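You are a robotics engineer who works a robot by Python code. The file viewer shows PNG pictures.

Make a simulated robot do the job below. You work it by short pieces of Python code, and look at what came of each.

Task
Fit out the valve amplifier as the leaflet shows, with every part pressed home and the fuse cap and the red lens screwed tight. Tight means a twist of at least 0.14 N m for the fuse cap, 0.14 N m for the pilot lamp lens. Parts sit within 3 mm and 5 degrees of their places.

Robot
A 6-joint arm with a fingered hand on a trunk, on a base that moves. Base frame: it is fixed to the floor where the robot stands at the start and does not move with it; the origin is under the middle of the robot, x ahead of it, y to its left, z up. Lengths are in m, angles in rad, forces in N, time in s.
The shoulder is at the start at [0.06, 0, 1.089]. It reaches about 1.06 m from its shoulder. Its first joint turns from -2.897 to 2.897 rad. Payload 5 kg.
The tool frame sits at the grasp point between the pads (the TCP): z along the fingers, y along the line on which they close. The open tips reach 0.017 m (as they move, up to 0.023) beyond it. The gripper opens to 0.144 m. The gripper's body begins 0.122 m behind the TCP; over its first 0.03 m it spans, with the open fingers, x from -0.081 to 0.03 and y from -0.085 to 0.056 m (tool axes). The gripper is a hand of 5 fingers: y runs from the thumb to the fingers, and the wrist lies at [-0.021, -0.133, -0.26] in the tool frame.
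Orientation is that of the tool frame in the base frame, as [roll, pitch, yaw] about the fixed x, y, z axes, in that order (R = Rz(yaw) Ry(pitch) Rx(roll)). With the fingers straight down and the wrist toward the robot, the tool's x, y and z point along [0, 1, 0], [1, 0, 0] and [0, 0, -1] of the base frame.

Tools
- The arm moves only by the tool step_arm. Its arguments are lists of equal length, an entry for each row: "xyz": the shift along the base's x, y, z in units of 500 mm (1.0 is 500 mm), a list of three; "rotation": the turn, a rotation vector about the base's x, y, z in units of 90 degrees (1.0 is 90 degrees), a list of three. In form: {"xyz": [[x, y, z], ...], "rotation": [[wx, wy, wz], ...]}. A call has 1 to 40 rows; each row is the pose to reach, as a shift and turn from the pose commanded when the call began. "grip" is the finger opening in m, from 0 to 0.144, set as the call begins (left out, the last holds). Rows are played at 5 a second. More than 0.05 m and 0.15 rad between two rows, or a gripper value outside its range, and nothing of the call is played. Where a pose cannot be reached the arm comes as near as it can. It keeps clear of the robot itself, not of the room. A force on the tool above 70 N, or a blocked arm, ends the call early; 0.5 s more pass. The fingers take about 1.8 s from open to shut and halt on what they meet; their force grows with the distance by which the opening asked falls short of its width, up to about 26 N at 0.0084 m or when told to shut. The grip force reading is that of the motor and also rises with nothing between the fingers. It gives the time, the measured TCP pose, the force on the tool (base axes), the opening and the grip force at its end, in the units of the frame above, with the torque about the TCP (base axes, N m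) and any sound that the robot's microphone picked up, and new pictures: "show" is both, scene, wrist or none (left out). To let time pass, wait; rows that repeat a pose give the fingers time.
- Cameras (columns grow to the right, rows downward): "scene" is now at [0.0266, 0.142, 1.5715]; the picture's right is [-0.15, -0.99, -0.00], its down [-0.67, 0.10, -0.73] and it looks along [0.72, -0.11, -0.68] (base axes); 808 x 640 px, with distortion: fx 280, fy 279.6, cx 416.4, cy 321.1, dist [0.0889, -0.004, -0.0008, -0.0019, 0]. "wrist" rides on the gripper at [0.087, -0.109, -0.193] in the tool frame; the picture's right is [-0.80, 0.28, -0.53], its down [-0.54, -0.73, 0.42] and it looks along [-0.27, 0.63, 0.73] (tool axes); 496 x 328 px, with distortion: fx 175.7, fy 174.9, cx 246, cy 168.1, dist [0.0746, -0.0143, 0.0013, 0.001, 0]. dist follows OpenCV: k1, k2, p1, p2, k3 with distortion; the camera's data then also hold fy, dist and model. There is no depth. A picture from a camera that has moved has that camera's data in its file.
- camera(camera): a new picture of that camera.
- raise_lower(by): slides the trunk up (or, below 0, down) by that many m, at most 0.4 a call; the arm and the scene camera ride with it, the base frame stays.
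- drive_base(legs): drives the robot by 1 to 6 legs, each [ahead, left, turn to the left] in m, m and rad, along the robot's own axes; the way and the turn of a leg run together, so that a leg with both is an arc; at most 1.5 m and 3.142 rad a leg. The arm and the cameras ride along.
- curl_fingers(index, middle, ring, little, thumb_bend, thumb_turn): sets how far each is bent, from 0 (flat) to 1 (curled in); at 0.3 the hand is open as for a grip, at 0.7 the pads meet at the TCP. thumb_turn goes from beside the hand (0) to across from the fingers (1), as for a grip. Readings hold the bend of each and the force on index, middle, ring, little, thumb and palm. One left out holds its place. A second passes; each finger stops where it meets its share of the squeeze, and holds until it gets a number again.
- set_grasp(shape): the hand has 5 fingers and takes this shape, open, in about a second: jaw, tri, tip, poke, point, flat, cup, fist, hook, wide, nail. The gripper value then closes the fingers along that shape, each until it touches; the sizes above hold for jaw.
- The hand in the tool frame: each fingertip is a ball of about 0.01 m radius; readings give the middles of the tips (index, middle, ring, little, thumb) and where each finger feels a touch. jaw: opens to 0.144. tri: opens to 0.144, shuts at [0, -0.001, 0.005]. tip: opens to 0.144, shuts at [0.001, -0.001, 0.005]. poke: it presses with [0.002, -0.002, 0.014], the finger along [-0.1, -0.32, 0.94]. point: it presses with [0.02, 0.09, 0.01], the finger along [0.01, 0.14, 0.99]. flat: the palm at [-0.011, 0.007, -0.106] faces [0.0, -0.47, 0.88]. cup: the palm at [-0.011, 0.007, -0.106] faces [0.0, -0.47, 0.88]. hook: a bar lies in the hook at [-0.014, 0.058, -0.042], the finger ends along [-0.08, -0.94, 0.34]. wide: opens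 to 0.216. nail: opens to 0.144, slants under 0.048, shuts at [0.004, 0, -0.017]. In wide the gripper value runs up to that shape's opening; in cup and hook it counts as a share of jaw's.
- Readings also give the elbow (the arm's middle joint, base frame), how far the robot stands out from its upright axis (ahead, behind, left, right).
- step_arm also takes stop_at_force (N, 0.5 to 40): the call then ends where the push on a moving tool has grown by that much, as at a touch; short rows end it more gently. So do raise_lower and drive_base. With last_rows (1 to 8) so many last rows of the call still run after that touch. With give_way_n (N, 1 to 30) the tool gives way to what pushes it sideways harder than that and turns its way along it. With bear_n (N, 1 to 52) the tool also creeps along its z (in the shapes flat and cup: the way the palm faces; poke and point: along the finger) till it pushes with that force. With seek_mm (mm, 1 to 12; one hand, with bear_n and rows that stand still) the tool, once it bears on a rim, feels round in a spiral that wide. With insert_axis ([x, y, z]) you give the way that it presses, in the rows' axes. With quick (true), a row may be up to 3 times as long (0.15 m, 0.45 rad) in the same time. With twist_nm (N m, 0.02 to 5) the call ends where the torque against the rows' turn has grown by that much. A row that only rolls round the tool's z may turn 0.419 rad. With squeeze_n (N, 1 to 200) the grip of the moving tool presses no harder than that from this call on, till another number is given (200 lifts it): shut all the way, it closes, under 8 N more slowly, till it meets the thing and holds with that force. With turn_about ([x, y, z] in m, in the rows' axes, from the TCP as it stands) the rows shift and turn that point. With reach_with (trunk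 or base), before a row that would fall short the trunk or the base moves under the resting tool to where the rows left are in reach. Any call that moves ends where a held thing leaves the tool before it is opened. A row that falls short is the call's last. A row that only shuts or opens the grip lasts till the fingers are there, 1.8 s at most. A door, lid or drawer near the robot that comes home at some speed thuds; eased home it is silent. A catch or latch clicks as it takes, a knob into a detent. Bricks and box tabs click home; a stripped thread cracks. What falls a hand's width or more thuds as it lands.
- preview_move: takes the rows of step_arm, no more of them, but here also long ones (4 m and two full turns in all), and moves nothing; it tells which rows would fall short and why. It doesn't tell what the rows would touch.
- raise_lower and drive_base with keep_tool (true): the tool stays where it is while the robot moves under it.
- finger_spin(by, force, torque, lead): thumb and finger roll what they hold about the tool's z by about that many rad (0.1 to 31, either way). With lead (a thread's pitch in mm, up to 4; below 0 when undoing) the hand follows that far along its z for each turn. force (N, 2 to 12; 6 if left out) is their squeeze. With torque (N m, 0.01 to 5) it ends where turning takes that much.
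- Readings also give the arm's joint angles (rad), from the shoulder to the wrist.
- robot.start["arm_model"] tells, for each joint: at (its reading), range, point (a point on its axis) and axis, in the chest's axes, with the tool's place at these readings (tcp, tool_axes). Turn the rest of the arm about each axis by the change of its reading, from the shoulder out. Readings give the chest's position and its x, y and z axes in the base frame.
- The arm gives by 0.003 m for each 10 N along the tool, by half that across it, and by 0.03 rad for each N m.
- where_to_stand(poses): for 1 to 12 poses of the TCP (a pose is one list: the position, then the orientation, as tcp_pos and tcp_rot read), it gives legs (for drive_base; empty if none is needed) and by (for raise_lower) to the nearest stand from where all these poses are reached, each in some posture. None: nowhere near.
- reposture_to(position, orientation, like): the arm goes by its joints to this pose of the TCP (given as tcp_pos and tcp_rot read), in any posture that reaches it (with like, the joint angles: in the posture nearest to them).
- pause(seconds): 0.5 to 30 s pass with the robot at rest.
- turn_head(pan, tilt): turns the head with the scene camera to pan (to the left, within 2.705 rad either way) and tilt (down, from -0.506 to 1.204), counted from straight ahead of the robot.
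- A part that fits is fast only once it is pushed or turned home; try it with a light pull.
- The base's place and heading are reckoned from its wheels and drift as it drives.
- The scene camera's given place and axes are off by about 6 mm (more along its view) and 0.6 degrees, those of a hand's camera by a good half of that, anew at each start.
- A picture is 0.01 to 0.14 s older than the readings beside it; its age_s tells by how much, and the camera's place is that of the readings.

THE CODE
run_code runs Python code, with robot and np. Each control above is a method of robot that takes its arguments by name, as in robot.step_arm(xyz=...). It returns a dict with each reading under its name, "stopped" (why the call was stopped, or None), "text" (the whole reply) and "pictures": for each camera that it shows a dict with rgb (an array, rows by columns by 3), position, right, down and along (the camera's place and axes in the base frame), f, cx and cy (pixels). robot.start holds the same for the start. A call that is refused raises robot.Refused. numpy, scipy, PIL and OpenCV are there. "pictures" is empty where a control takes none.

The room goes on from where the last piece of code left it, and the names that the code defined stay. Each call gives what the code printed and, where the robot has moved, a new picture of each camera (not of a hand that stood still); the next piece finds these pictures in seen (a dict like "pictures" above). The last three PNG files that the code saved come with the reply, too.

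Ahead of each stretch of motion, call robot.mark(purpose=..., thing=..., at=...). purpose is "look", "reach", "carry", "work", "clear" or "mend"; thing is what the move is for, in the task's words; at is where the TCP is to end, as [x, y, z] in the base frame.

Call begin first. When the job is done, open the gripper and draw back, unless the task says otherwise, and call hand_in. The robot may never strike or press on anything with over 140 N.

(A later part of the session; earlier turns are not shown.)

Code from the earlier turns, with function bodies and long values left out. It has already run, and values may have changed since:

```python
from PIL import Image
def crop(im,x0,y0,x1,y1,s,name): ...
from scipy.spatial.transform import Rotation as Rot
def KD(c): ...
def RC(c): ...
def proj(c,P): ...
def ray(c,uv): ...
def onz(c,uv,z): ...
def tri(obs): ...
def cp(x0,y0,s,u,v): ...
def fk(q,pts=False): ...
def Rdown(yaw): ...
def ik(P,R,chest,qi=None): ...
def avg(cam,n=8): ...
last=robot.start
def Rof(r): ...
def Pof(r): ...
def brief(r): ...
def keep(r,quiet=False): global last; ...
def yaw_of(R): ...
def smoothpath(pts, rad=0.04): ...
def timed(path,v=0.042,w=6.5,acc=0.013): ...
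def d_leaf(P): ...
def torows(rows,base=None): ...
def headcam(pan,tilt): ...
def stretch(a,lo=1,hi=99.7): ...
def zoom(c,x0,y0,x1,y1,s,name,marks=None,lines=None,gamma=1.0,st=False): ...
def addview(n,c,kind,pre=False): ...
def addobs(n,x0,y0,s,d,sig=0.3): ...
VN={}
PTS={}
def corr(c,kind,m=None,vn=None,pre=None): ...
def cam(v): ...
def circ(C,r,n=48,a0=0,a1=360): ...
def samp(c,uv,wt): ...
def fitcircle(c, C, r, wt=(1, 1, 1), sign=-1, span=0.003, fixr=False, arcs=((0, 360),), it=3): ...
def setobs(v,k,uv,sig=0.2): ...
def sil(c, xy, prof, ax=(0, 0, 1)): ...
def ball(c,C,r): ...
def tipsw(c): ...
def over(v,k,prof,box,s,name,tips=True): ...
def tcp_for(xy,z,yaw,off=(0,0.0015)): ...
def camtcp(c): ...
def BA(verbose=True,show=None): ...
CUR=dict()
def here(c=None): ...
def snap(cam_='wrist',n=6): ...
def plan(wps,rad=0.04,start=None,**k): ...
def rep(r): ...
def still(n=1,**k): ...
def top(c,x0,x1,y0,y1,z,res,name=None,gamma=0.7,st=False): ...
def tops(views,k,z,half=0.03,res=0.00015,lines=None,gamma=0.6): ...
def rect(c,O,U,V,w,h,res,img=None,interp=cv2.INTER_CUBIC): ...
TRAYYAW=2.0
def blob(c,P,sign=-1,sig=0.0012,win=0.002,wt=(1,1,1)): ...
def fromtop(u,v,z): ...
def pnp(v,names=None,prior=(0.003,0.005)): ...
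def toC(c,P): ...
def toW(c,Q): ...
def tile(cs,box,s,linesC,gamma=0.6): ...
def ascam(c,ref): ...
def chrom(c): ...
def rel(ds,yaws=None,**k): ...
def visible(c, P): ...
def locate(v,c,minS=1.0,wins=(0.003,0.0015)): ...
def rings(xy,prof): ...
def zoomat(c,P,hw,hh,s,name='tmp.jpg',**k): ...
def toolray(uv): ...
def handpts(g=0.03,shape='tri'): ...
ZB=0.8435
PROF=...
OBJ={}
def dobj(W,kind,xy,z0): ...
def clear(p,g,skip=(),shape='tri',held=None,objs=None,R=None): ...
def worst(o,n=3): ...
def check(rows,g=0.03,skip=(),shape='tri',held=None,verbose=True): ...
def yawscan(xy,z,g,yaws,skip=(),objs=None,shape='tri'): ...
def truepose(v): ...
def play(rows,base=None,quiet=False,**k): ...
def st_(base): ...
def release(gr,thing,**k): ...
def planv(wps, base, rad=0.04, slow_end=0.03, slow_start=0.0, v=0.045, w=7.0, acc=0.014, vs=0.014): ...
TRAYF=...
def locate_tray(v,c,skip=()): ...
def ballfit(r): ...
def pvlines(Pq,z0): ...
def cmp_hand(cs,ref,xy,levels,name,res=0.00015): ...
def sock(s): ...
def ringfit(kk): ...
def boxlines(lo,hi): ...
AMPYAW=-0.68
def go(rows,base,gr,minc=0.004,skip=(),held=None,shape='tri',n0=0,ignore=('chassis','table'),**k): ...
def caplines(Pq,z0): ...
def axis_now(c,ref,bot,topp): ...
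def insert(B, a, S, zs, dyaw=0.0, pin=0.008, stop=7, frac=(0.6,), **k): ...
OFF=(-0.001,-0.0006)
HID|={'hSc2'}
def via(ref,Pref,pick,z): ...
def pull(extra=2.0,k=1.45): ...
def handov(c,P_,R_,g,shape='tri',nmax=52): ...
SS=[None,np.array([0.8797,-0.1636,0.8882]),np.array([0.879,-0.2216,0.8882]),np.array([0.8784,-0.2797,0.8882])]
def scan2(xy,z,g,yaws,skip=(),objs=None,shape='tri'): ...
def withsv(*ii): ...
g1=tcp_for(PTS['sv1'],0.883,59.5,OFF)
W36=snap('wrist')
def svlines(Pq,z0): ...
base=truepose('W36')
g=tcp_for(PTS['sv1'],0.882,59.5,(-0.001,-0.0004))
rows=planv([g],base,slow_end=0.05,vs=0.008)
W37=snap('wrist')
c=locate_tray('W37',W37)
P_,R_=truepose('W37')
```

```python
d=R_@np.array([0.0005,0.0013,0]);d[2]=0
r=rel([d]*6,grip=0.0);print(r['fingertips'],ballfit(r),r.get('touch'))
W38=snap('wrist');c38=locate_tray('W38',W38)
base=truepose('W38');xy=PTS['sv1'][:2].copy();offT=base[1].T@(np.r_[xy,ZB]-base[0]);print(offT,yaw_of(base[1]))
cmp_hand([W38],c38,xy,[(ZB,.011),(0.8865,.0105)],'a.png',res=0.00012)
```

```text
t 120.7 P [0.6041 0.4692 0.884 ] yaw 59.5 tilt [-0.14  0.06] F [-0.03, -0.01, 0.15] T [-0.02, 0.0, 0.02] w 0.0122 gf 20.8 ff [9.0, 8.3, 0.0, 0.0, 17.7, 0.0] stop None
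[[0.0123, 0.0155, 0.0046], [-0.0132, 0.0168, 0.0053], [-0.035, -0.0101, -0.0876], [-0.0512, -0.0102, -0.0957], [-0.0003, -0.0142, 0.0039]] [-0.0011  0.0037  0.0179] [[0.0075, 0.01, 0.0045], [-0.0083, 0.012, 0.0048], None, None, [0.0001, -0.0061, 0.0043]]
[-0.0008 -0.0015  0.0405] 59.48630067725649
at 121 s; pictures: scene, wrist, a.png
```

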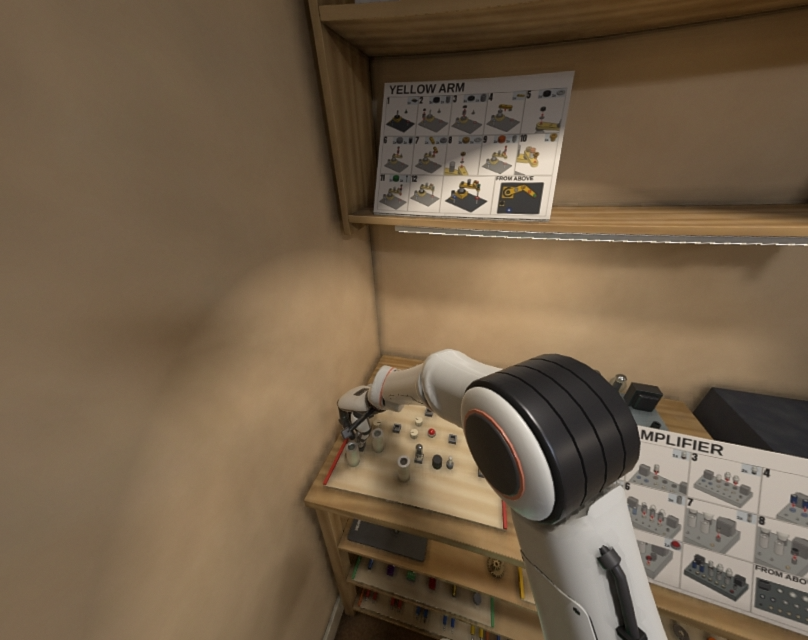

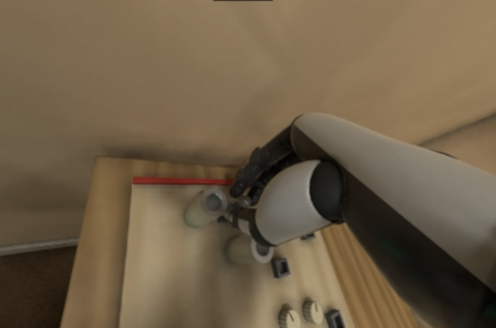

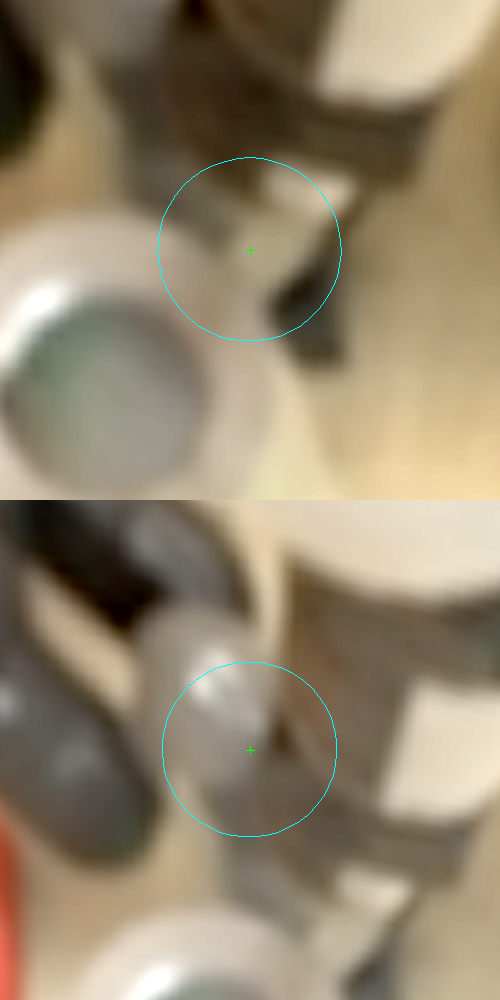

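```python
REFs=dict(c=c38,xy=xy.copy(),yaw=yaw_of(base[1]));yw=REFs['yaw']+AMPYAW-TRAYYAW
g=tcp_for(SS[1],0.8882+0.039+0.028,yw,(-0.001,0.0005))
rows=planv([np.r_[base[0][:2],1.0,59.5],(0.83,-0.07,1.025,yw),np.r_[g[:2],1.02,yw],g],base,rad=[0.05,0.06,0.03],slow_start=0.02,slow_end=0.015)
del OBJ['sv1']
robot.mark(purpose='carry',thing='first small valve',at=g[:3].tolist())
r=go(rows,base,0.014,held=('sv',0.05),n0=3,minc=0.005,grip=0.0);print(r['fingertips'],ballfit(r))
HID|={'hSs1'}
W39=snap('wrist',12);c39=locate('W39',W39);S11=snap('scene',12);cs=corr(S11,'s',None,VN['S4'])
TP=truepose('W39');zb=TP[0][2]-0.0385
Pq=TP[0]+TP[1]@[0,0,0]
Image.fromarray(np.hstack([tops([c39],Pq,z,res=0.0001,lines=[circ(Pq,0.0105)]) for z in(zb,zb+0.043)])).save('a.png')
zoomat(cs,Pq-[0,0,0.025],20,22,22,'c.png',st=True,lines=[circ([Pq[0],Pq[1],z],0.0105) for z in(zb,zb+0.043)]+[circ(SS[1],0.0135)]);print(Pq,SS[1])
```

```text
rows 20 ikerr 0.0000 [('cap2', 18, 19), ('rect', 20, 19), ('chassis', 21, 19), ('sh1', 24, 0), ('pv2', 27, 19)] min|q6| 0.32 dq [0.09 0.13 0.   0.19 0.32 0.17 0.24] qend [ 0.42  0.93  0.    0.87  0.22  1.54 -2.03]
t 126.4 P [ 0.8775 -0.1627  0.9542] yaw 56.9 tilt [ 0.06 -0.06] F [0.9, 0.1, -0.6] T [-0.06, -0.02, -0.01] w 0.0116 gf 26.0 ff [13.0, 13.5, 0.0, 0.0, 22.3, 0.1] stop None
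   aim [ 0.8786 -0.1635  0.9552 56.8063] err [-1.1  0.8 -1. ]
[[0.012, 0.0158, 0.0049], [-0.0132, 0.0168, 0.0053], [-0.0353, -0.006, -0.0929], [-0.0517, -0.0085, -0.0998], [-0.0003, -0.0142, 0.0039]] [-0.0011  0.0037  0.0179]
W39 pnp [ 0.7  0.6 -0.4  0.2  0.1 -0.8] rms 0.11 n 52
[ 0.8782 -0.162   0.9539] [ 0.8797 -0.1636  0.8882]
at 126 s; pictures: scene, wrist, a.png, c.png
```

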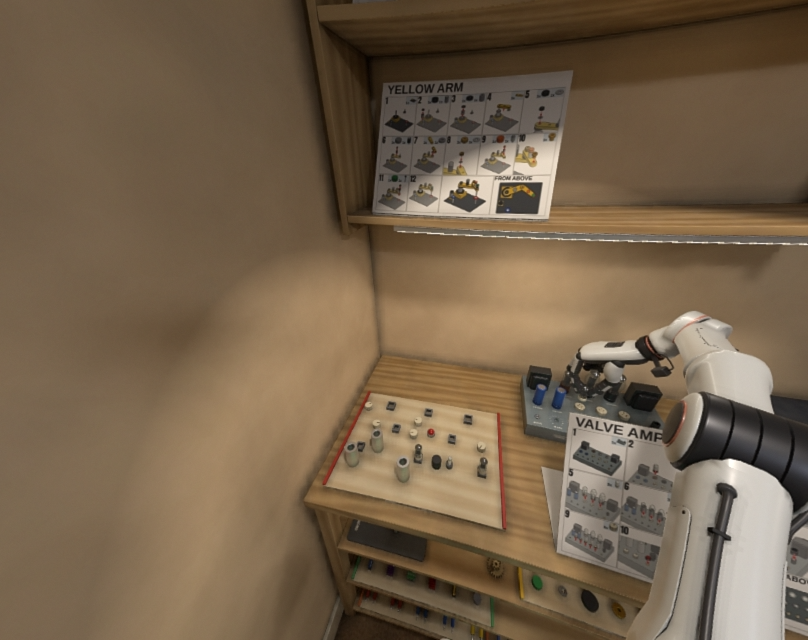

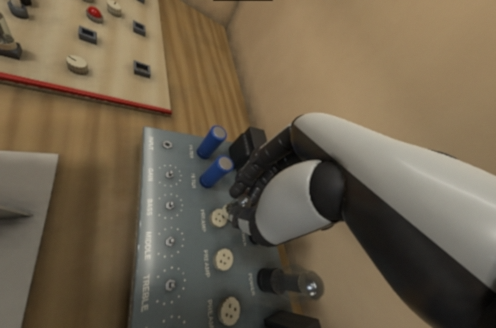

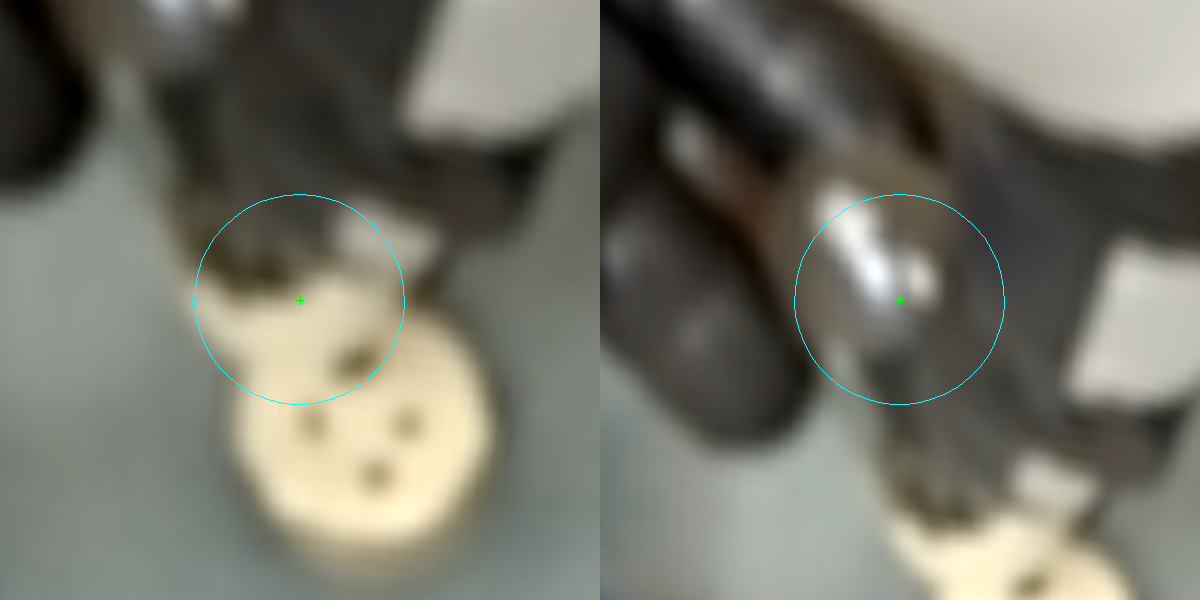

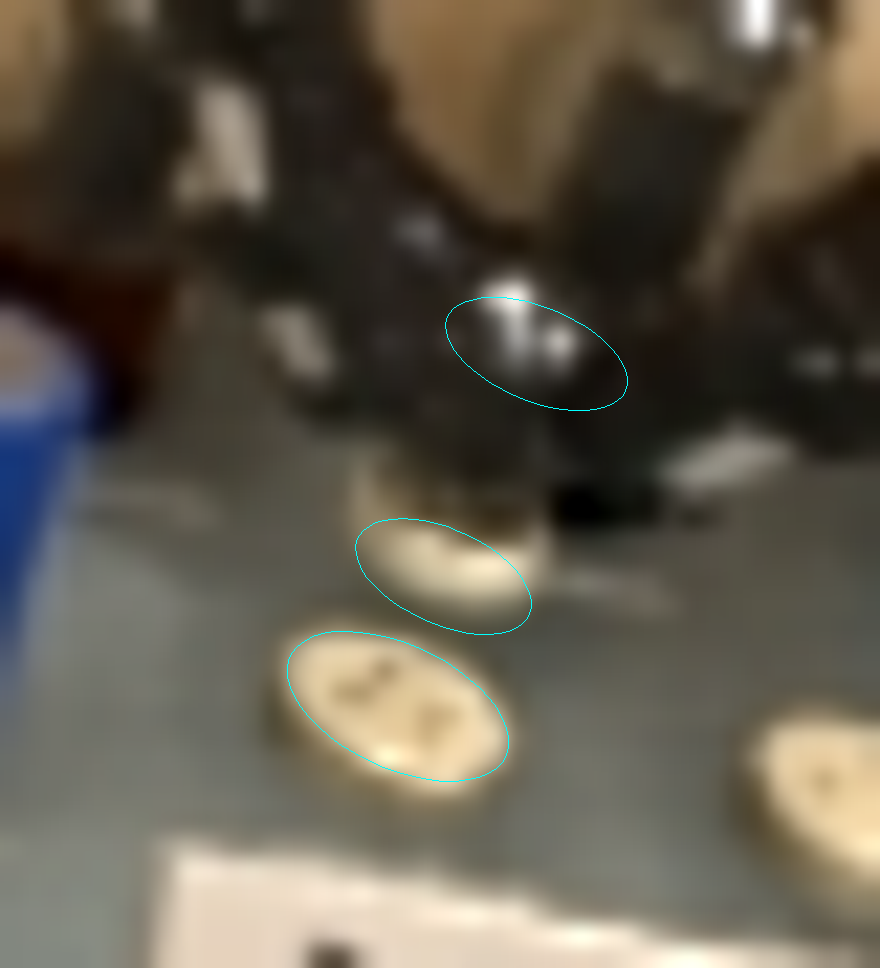

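```python
B=Pq+[0.0017,0.0009,-0.0345];T_=Pq+[0.0039,0.0027,0.0085];a=(T_-B)/np.linalg.norm(T_-B)
bot=toW(c39,toC(c39,B))[0];SVB,SVT=toC(c39,B),toC(c39,T_)
def finalpose(B,a,S,TP,dyaw=0):
    dR=Rot.from_rotvec(np.cross(a,[0,0,1.])+[0,0,np.radians(dyaw)]).as_matrix();return S+dR@(TP[0]-B),dR@TP[1]
Pf,Rf=finalpose(B,a,SS[1],TP);print(Pf)
for dz in (0,0.005,0.01,0.02):
    print(dz,[worst(clear(np.r_[Pf+[0,0,dz],0],g_,R=Rf),4) for g_ in(0.012,0.024)])
H=handpts(0.012);W_=H[:,:3]@Rf.T+Pf;dd=dobj(W_,*OBJ['pv2'])-H[:,3];print(H[dd.argsort()[:3]],np.sort(dd)[:3])
```

```text
[ 0.8762 -0.1659  0.9225]
0 [[('pv2', 3), ('cap2', 9), ('rect', 16), ('chassis', 30)], [('pv2', 3), ('cap2', 6), ('rect', 13), ('chassis', 30)]]
0.005 [[('pv2', 6), ('cap2', 10), ('rect', 17), ('chassis', 35)], [('pv2', 6), ('cap2', 7), ('rect', 14), ('chassis', 35)]]
0.01 [[('pv2', 10), ('cap2', 11), ('rect', 18), ('chassis', 40)], [('cap2', 9), ('pv2', 10), ('rect', 16), ('chassis', 40)]]
0.02 [[('cap2', 14), ('pv2', 18), ('rect', 21), ('chassis', 50)], [('cap2', 12), ('rect', 18), ('pv2', 18), ('chassis', 50)]]
[[-0.057   0.018  -0.066   0.013 ]
 [-0.057   0.01   -0.0687  0.0125]
 [-0.057   0.002  -0.0713  0.012 ]] [0.0031 0.0058 0.0105]
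at 126 s; pictures: none, as the robot has not moved
```

```python
robot.mark(purpose='work',thing='first small valve',at=Pf.tolist())
h=(B[2]-SS[1][2])*1000;print(h)
r=insert(B,a,SS[1],(4,8,12,15,h-12,h-10,h-8,h-6,h-4),frac=(0.4,0.8),stop=4)
W40=snap('wrist',10);c40=locate('W40',W40);B=toW(c40,SVB)[0];T_=toW(c40,SVT)[0];print(B-SS[1],(T_-B)/0.043)
S12=snap('scene',12);cs=corr(S12,'s',None,VN['S4'])
Image.fromarray(np.hstack([tops([c40],SS[1],z,res=0.0001,lines=[circ(SS[1],0.011)]) for z in(B[2],B[2]+0.043)])).save('a.png')
zoomat(cs,SS[1]+[0,0,0.025],20,22,18,'c.png',st=True,lines=[circ([SS[1][0],SS[1][1],z],0.011) for z in(B[2],B[2]+0.043)]+[circ(SS[1],0.0135)]);
```

```text
31.158273813010506
shift [  0.2  -2.1 -23.2] turn [ 2.39 -2.93  0.  ]
t 128.3 P [ 0.8766 -0.1678  0.9365] yaw 57.0 tilt [2.91 2.19] F [-0.4, -0.4, 0.5] T [-0.01, -0.04, 0.0] w 0.0112 gf 26.2 ff [12.8, 13.5, 0.1, 0.0, 22.0, 0.0] stop stopped in row 7: the force on the tool changed by as much as was asked; the commanded pose now lies on the row's line, as far along as the tool got
    {'stopped in row 7': "the force on the tool changed by as much as was asked; the commanded pose now lies on the row's line, as far along as the tool got"}
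W40 pnp [-0.2  2.2 -0.4  0.3 -0.9 -0.1] rms 0.09 n 50
[0.0001 0.0002 0.0136] [0.0004 0.0025 1.0022]
at 128 s; pictures: scene, wrist, a.png, c.png
```

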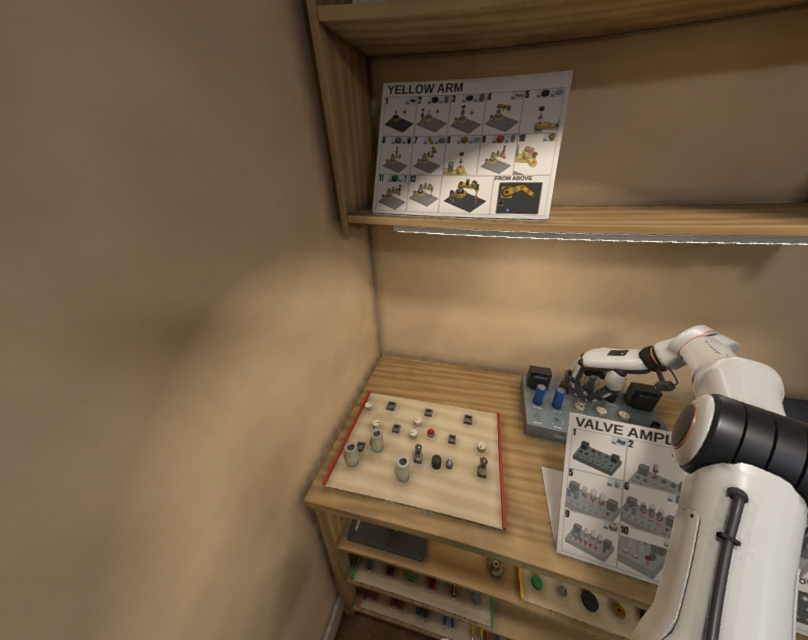

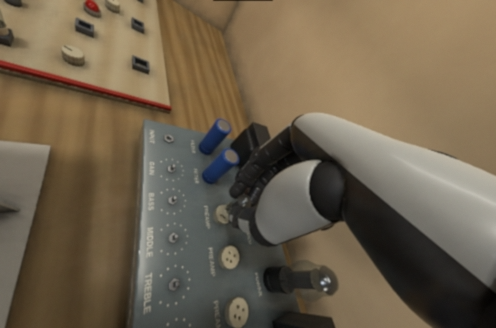

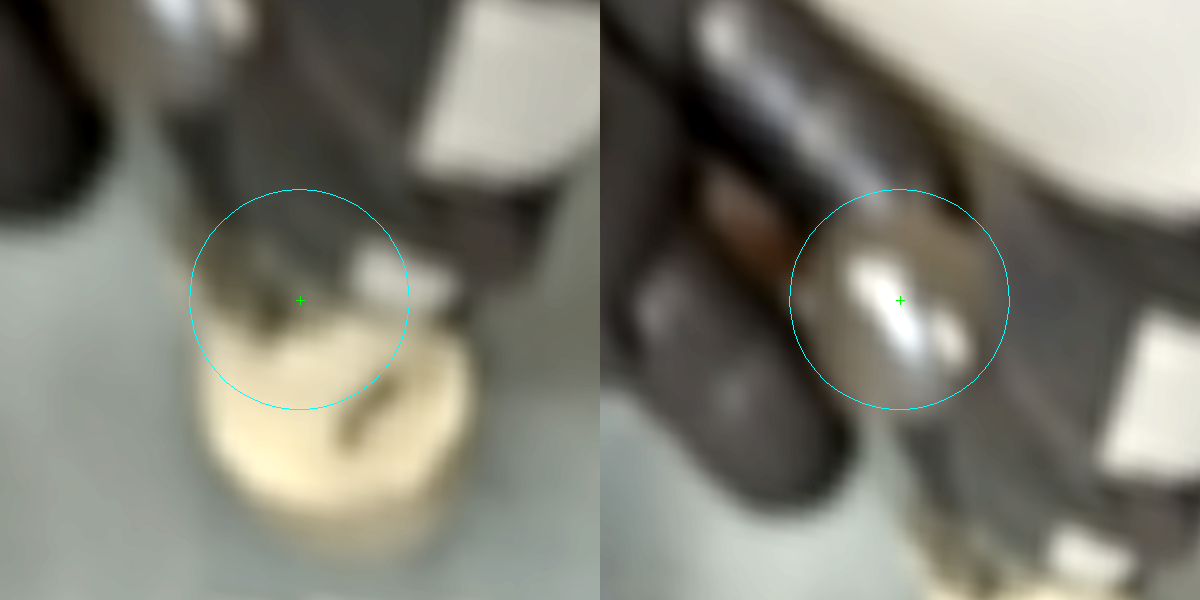

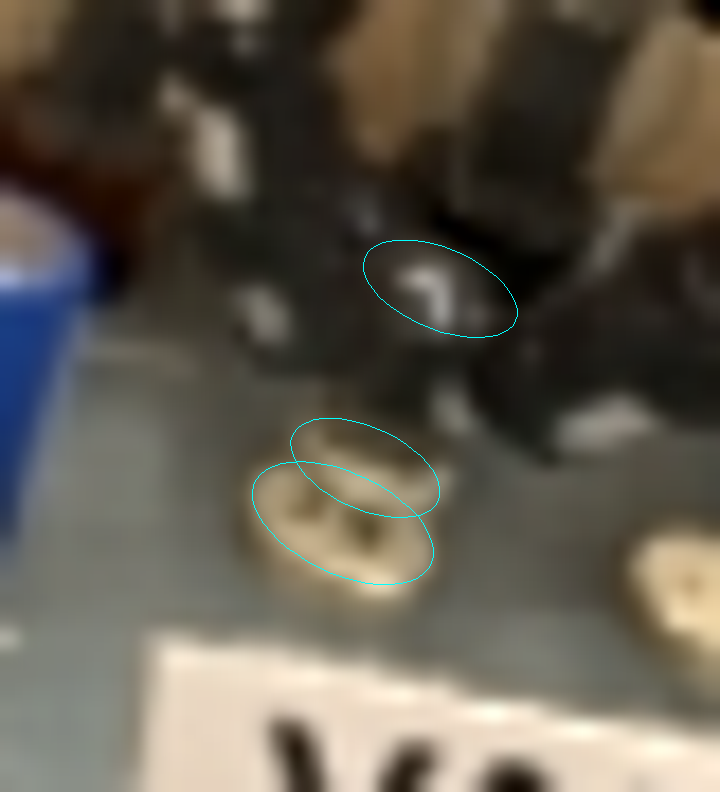

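```python
r=still(3,bear_n=18,seek_mm=3,insert_axis=[0,0,-1])
W41=snap('wrist',10);c41=locate('W41',W41);B=toW(c41,SVB)[0];T_=toW(c41,SVT)[0];print(B-SS[1],(T_-B)/0.043,r['fingertips'])
S12=snap('scene',12);cs=corr(S12,'s',None,VN['S4'])
Image.fromarray(np.hstack([tops([c41],SS[1],z,res=0.0001,lines=[circ(SS[1],0.011)]) for z in(0.8882,0.8882+0.043)])).save('a.png')
zoomat(cs,SS[1]+[0,0,0.025],20,22,18,'c.png',st=True,lines=[circ([SS[1][0],SS[1][1],z],0.011) for z in(0.8882,0.8882+0.043)]);
```

```text
t 132.2 P [ 0.8751 -0.1676  0.9256] yaw 56.7 tilt [2.08 4.35] F [-0.53, 0.2, 6.16] T [-0.01, 0.04, -0.01] w 0.0112 gf 25.6 ff [14.1, 14.2, 0.1, 0.0, 22.7, 0.0] stop stopped in row 3: it sank and bears again, or is held from two sides; the commanded pose is now the measured one
    {'the tool went since the first touch': [-0.0005, -0.0007, -0.0109], 'heard': 'snap', 'stopped in row 3': 'it sank and bears again, or is held from two sides; the commanded pose is now the measured one'}
W41 pnp [ 0.9  1.  -0.6  0.3 -1.8 -0.6] rms 0.10 n 49
[-0.0007  0.0005  0.0026] [ 0.0141 -0.0355  1.0015] [[0.012, 0.0148, 0.0044], [-0.0132, 0.0168, 0.0053], [-0.0353, -0.006, -0.0929], [-0.0517, -0.0085, -0.0998], [-0.0003, -0.0142, 0.0039]]
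at 132 s; pictures: scene, wrist, a.png, c.png
```

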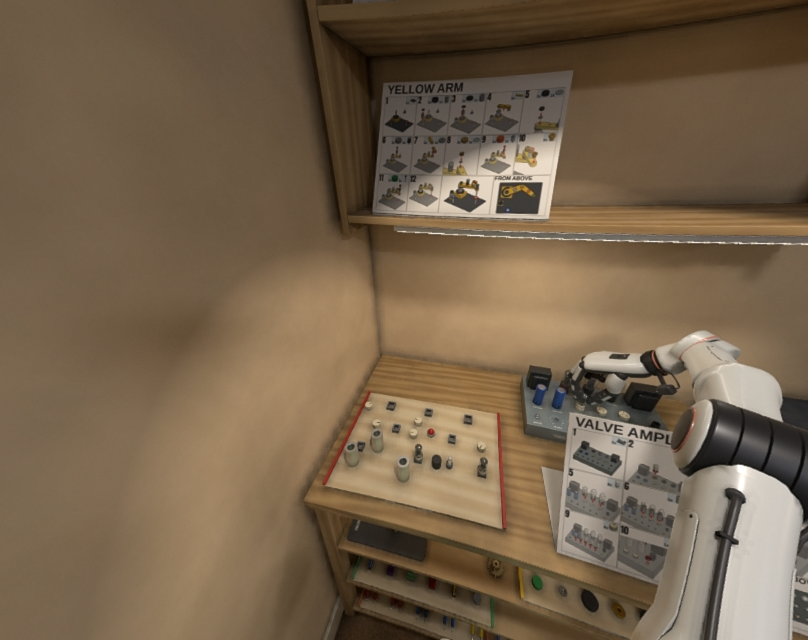

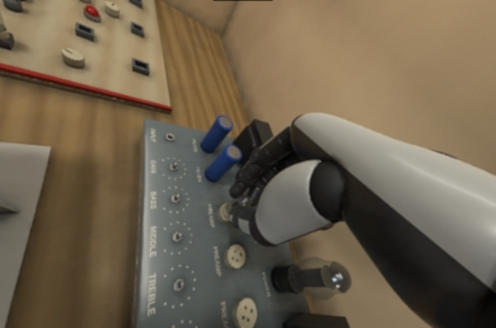

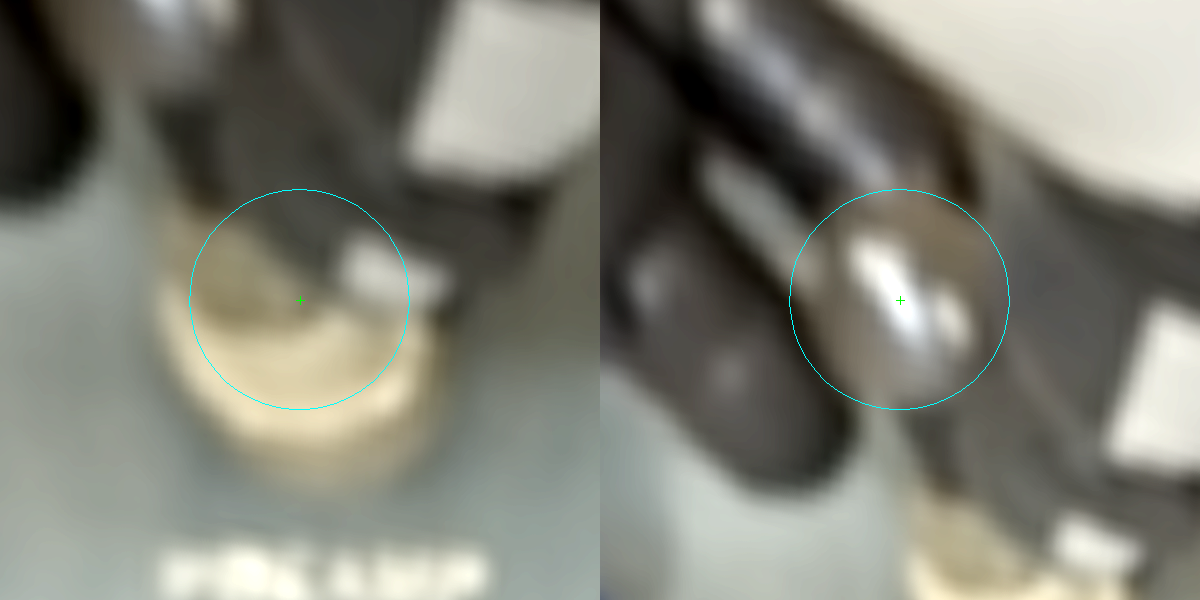

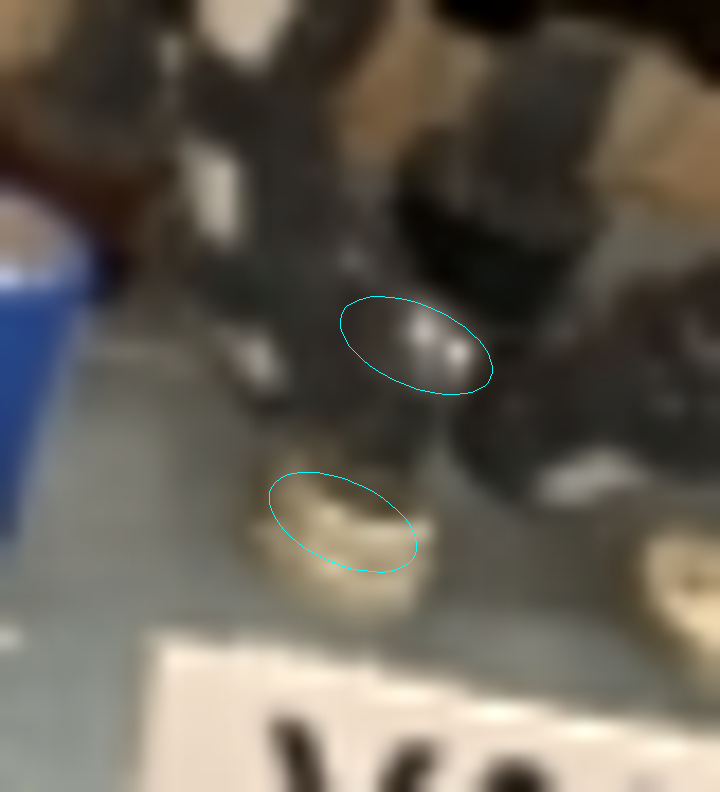

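```python
def pullcheck(h=None):
    F0=last['force'][2];z0=CUR['P'][2]
    if h is None: h=(max(F0,0)+2)/1.45*0.001 if F0>8 else 0.0035
    r=rel([[0,0,h*0.6],[0,0,h],[0,0,h]]);Fz=r.get('mean force',r['force'])[2];dz=CUR['P'][2]-z0
    print('pull: Fz %.1f, hand rose %.1f mm of %.1f'%(Fz,dz*1000,h*1000));return Fz,dz
def rowR(rows,base,fade=(0.02,0.06)):
    P0,R0=base;dR=Rot.from_matrix(R0@Rdown(yaw_of(R0)).T).as_rotvec()
    s=np.cumsum(np.linalg.norm(np.diff(np.r_[[P0],rows[:,:3]],axis=0),axis=1));f=1-np.clip((s-fade[0])/(fade[1]-fade[0]),0,1)
    if s[-1]<fade[1]: f=1-s/s[-1]
    return [Rot.from_rotvec(dR*ff).as_matrix()@Rdown(p[3]) for p,ff in zip(rows,f)]
def torows(rows,base):
    P0,R0=base
    return [((p[:3]-P0)/0.5).tolist() for p in rows],[(Rot.from_matrix(R@R0.T).as_rotvec()/(np.pi/2)).tolist() for R in rowR(rows,base)]
def go(rows,base,gr,minc=0.004,skip=(),held=None,shape='tri',n0=0,ignore=('chassis','table'),dry=False,**k):
    chest=np.array(last['chest position']);q=np.array(last['joint angles']);Q=[q];em=0;best={}
    for i,(p,R) in enumerate(zip(rows,rowR(rows,base))):
        q,e=ik(p[:3],R,chest,q);Q.append(q);em=max(em,e);PP=fk(q,True)[2]+chest
        if i<n0: continue
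        o=clear(p,gr,skip,shape,held,R=R);o['leaf_arm']=(d_leaf(np.array([PP[5]+(PP[3]-PP[5])*t for t in np.linspace(0,1,12)]))-0.06).min()
        for kk,v in o.items():
            if kk not in ignore and (kk not in best or v<best[kk][0]): best[kk]=(v,i)
    Q=np.array(Q);dq=np.abs(np.diff(Q,axis=0)).max(0)
    print('rows',len(rows),'ikerr %.4f'%em,[(kk,round(v[0]*1000),v[1]) for kk,v in sorted(best.items(),key=lambda t:t[1][0])[:5]],'min|q6| %.2f'%np.abs(Q[:,5]).min(),'dq',np.round(dq,2),'qend',np.round(Q[-1],2))
    if dry: return Q
    assert min(v[0] for v in best.values())>minc and dq.max()<0.45 and em<0.001,'plan refused'
    return play(rows,base,**k)
Fz,dz=pullcheck()
if Fz<-1.2:
    r=release(0.024,'first small valve')
    OBJ['sv1']=('sv',SS[1][:2],0.8882)
    W42=snap('wrist');c42=locate('W42',W42);base=truepose('W42')
    OFFS=(-0.001,0.003)
    g=tcp_for(PTS['sv2'],0.882,-68,OFFS)
    rows=planv([np.r_[base[0][:2],1.025,56],(0.74,0.07,1.035,-5),np.r_[g[:2],0.975,-68],g],base,rad=[0.03,0.1,0.04],slow_start=0.02)
    go(rows,base,0.030,dry=True)
    Image.fromarray(np.hstack([tops([c42],SS[1],z,res=0.00015,lines=[circ(SS[1],0.011)]) for z in(0.8882,0.8882+0.043)])).save('a.png')
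```

```text
t 133.0 P [ 0.8749 -0.1675  0.9263] yaw 56.7 tilt [2.04 4.28] F [1.1, 0.7, -3.9] T [-0.03, 0.04, -0.04] w 0.0111 gf 26.2 ff [12.9, 13.9, 0.1, 0.1, 21.6, 0.0] stop None
pull: Fz -3.9, hand rose 0.6 mm of 3.5
t 134.9 P [ 0.8745 -0.1673  0.9253] yaw 56.7 tilt [2.21 4.32] F [0.01, -0.3, -0.28] T [0.0, -0.02, -0.02] w 0.0266 gf 0.1 ff [0.0, 0.0, 0.1, 0.0, 0.1, 0.0] stop None
W42 pnp [ 1.3  1.4 -0.1  0.7 -1.6 -0. ] rms 0.13 n 49
rows 26 ikerr 0.0000 [('sv1', 3, 0), ('sv2', 4, 24), ('cap2', 8, 0), ('pv2', 10, 0), ('sh3', 10, 25)] min|q6| 0.53 dq [0.1  0.16 0.   0.24 0.29 0.19 0.43] qend [-0.84  0.53  0.    1.74 -1.04  1.49  1.9 ]
at 135 s; pictures: scene, wrist, a.png
```

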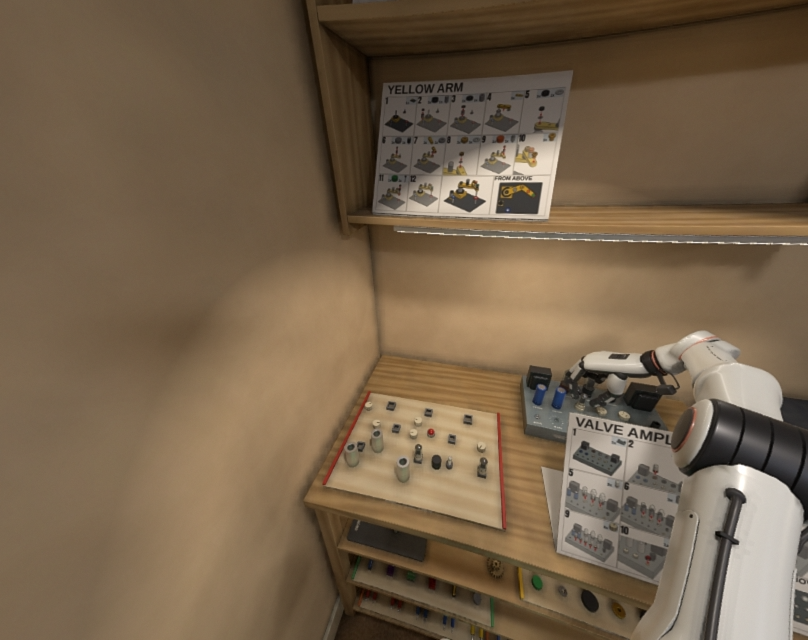

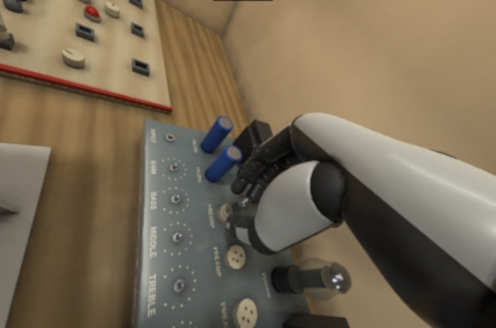

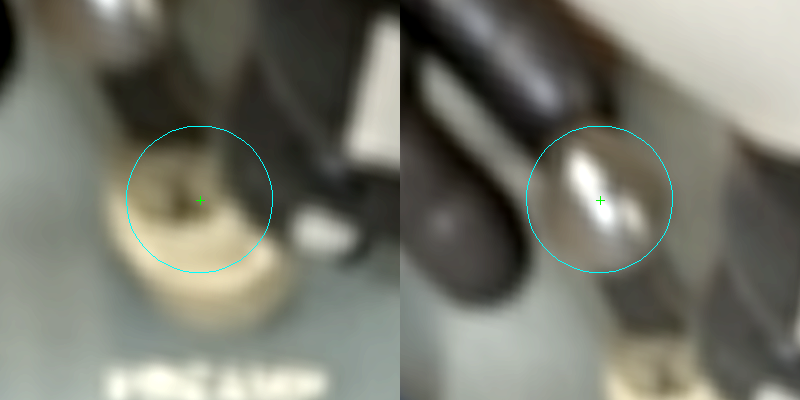

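```python
robot.mark(purpose='reach',thing='second small valve',at=g[:3].tolist())
r=go(rows,base,0.034,minc=0.003,grip=0.034)
W43=snap('wrist');c=locate_tray('W43',W43)
P_,R_=truepose('W43');print('true',P_,'part in tool',R_.T@(np.r_[PTS['sv2'][:2],P_[2]]-P_))
cmp_hand([W43],c,PTS['sv2'][:2],[(ZB,.011),(0.8865,.0105)],'a.png',res=0.00012)
```

```text
rows 26 ikerr 0.0000 [('sv1', 5, 0), ('sv2', 6, 24), ('cap2', 8, 0), ('pv2', 10, 0), ('fcap', 10, 25)] min|q6| 0.53 dq [0.1  0.16 0.   0.24 0.29 0.19 0.43] qend [-0.84  0.53  0.    1.74 -1.04  1.49  1.9 ]
t 141.3 P [0.6115 0.2936 0.8849] yaw -68.0 tilt [-0.11  0.19] F [-0.3, -0.5, 0.4] T [0.01, 0.03, -0.02] w 0.0341 gf 0.1 ff [0.0, 0.0, 0.0, 0.0, 0.0, 0.0] stop None
   aim [  0.609   0.296   0.882 -68.   ] err [ 2.5 -2.4  2.9]
W43 pnp [-1.3 -0.7 -0.6  1.8  0.5  0.7] rms 0.07 n 4 ['k2', 'k3', 'k4', 'sh2']
true [0.6103 0.2929 0.8843] part in tool [-0.001  -0.0003  0.    ]
at 141 s; pictures: scene, wrist, a.png
```

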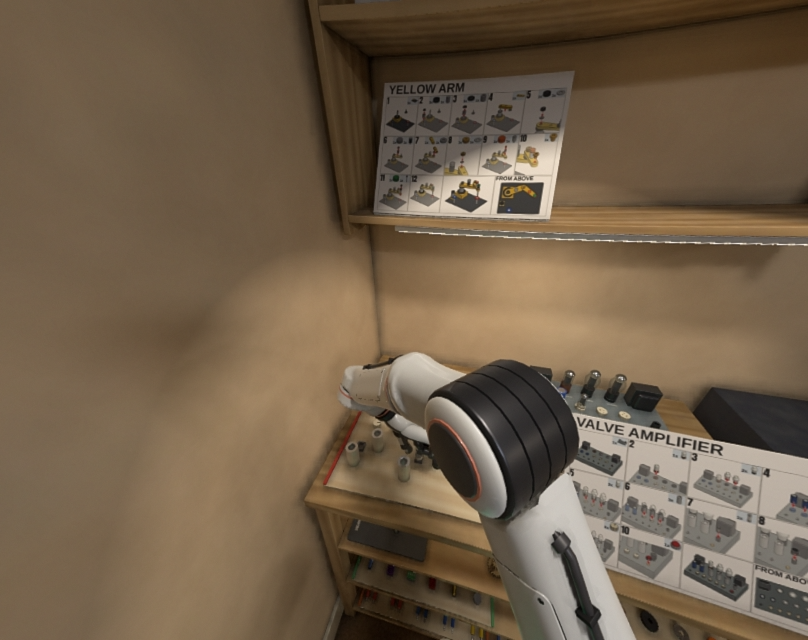

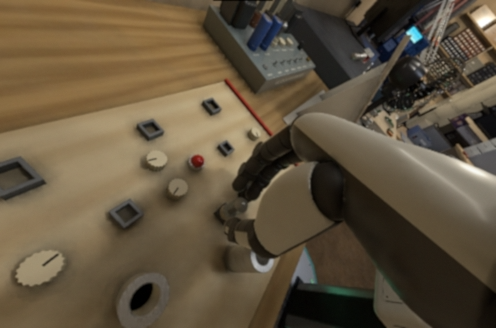

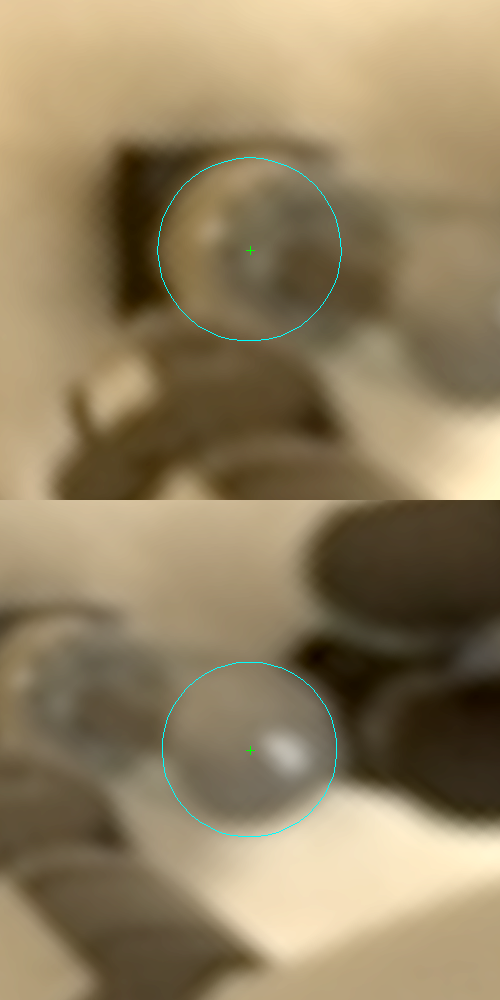

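```python
d=R_@np.array([0.0005,-0.0033,0]);d[2]=-0.0025
r=rel([d])
W44p=snap('wrist');c44p=locate_tray('W44p',W44p);P_,R_=truepose('W44p');xy=PTS['sv2'][:2]+[0.0006,0.0003];print('part in tool',R_.T@(np.r_[xy,P_[2]]-P_))
r=still(1,grip=0.0);print(r['fingertips'],ballfit(r))
W44=snap('wrist');c44=locate_tray('W44',W44)
base=truepose('W44');offT=base[1].T@(np.r_[xy,ZB]-base[0]);print(offT,yaw_of(base[1]))
Image.fromarray(np.vstack([np.hstack([tops([c_],np.r_[xy,0],z,res=0.00012,lines=[circ(np.r_[xy,0],0.0107)]) for c_ in(c44p,c44)]) for z in(ZB,0.8865)])).save('a.png')
```

```text
t 141.9 P [0.611  0.2972 0.8813] yaw -68.0 tilt [-0.17  0.06] F [0.4, 0.1, -0.4] T [0.01, -0.02, -0.02] w 0.0341 gf 0.0 ff [0.0, 0.1, 0.0, 0.1, 0.0, 0.0] stop None
W44p pnp [-1.4 -0.8  0.1  4.   0.3  1.5] rms 0.07 n 4 ['k2', 'k3', 'k4', 'sh2']
part in tool [-0.0009  0.0031 -0.    ]
t 143.8 P [0.611  0.2971 0.8814] yaw -68.0 tilt [-0.17  0.09] F [0.2, -0.01, 0.0] T [-0.02, 0.0, 0.02] w 0.0132 gf 19.7 ff [8.0, 10.0, 0.1, 0.1, 14.4, 0.1] stop None
[[0.0131, 0.016, 0.0056], [-0.0134, 0.0169, 0.0048], [-0.0348, -0.0097, -0.0855], [-0.0502, -0.0099, -0.0947], [0.0012, -0.0155, 0.0022]] [-0.0006  0.0032  0.0188]
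W44 pnp [-1.5 -0.8  0.2  3.8  0.1  1. ] rms 0.07 n 4 ['k2', 'k3', 'k4', 'sh2']
[-0.0008  0.0033  0.038 ] -67.92530851802391
at 144 s; pictures: scene, wrist, a.png
```

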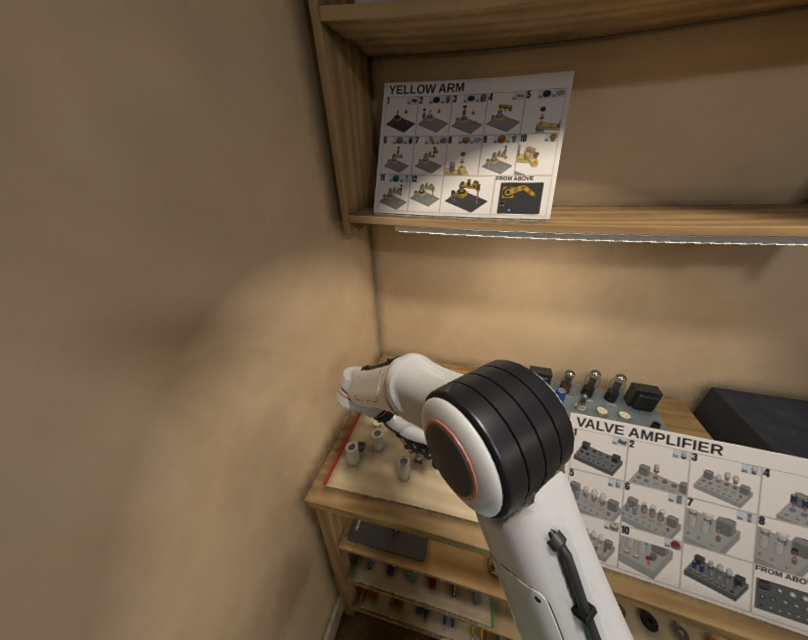

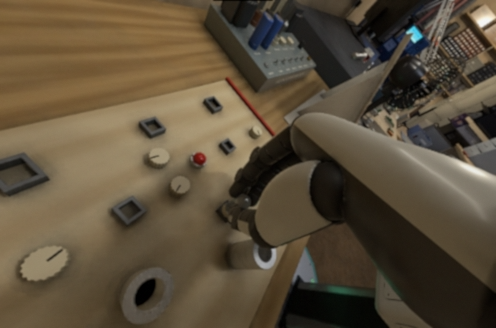

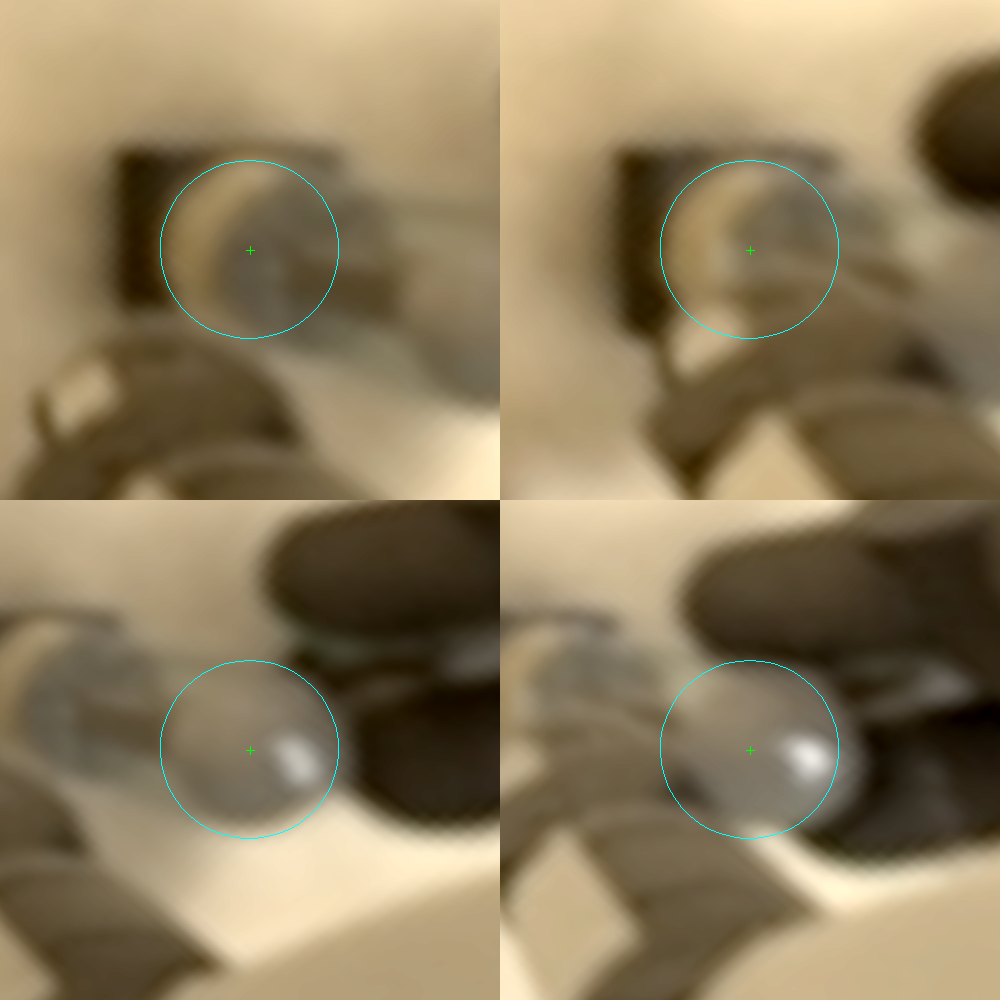

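```python
yw=yaw_of(base[1])+AMPYAW-TRAYYAW
SVB,SVT=toC(c44,np.r_[xy,ZB+0.0007]),toC(c44,np.r_[xy+[0,-0.0008],0.8865+0.0007])
g=tcp_for(SS[2],0.8882+offT[2]+0.018,yw,offT[:2])
rows=planv([np.r_[base[0][:2],0.98,-68],(0.81,0.03,1.015,yw),np.r_[g[:2],1.015,yw],g],base,rad=[0.045,0.1,0.03],slow_start=0.015,slow_end=0.015)
del OBJ['sv2']
robot.mark(purpose='carry',thing='second small valve',at=g[:3].tolist())
r=go(rows,base,0.014,held=('sv',0.048),n0=3,minc=0.005,grip=0.0);print(r['fingertips'],ballfit(r))
HID|={'hSs2'}
W45=snap('wrist',12);c45=locate('W45',W45);S11=snap('scene',12);cs=corr(S11,'s',None,VN['S4'])
B=toW(c45,SVB)[0];T_=toW(c45,SVT)[0];print(B-SS[2],(T_-B)/0.043)
Image.fromarray(np.vstack([np.hstack([tops([ascam(c_,c44)],np.r_[xy,0],z,res=0.00012,lines=[circ(np.r_[xy,0],0.0107)]) for c_ in(W44,W45)]) for z in(ZB,0.8865)])).save('a.png')
zoomat(cs,B+[0,0,0.015],20,22,18,'c.png',st=True,lines=[circ(B,0.011),circ(T_,0.0105),circ(SS[2],0.0135)]);
```

```text
rows 20 ikerr 0.0000 [('cap2', 16, 13), ('sv1', 17, 19), ('pv1', 18, 19), ('cap1', 24, 12), ('pv2', 31, 19)] min|q6| 1.11 dq [0.08 0.05 0.   0.07 0.03 0.07 0.09] qend [ 0.16  0.71  0.    1.27 -1.01  1.11  1.13]
t 148.8 P [ 0.879  -0.2163  0.9437] yaw -70.7 tilt [-0.05 -0.29] F [0.1, 0.5, 0.8] T [0.0, -0.05, 0.03] w 0.0133 gf 26.7 ff [11.1, 14.0, 0.0, 0.0, 21.7, 0.0] stop None
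   aim [  0.8787  -0.2182   0.9442 -70.6053] err [ 0.3  1.9 -0.6]
[[0.0132, 0.0148, 0.0051], [-0.0128, 0.0158, 0.0057], [-0.0366, -0.0056, -0.0934], [-0.0514, -0.0075, -0.0997], [-0.0001, -0.0137, 0.0025]] [-0.0002  0.0037  0.0174]
W45 pnp [-0.2 -1.6  0.3 -0.6  0.1 -0.1] rms 0.09 n 18
[0.0001 0.0001 0.0184] [-0.0028 -0.0074  1.0001]
at 149 s; pictures: scene, wrist, a.png, c.png
```

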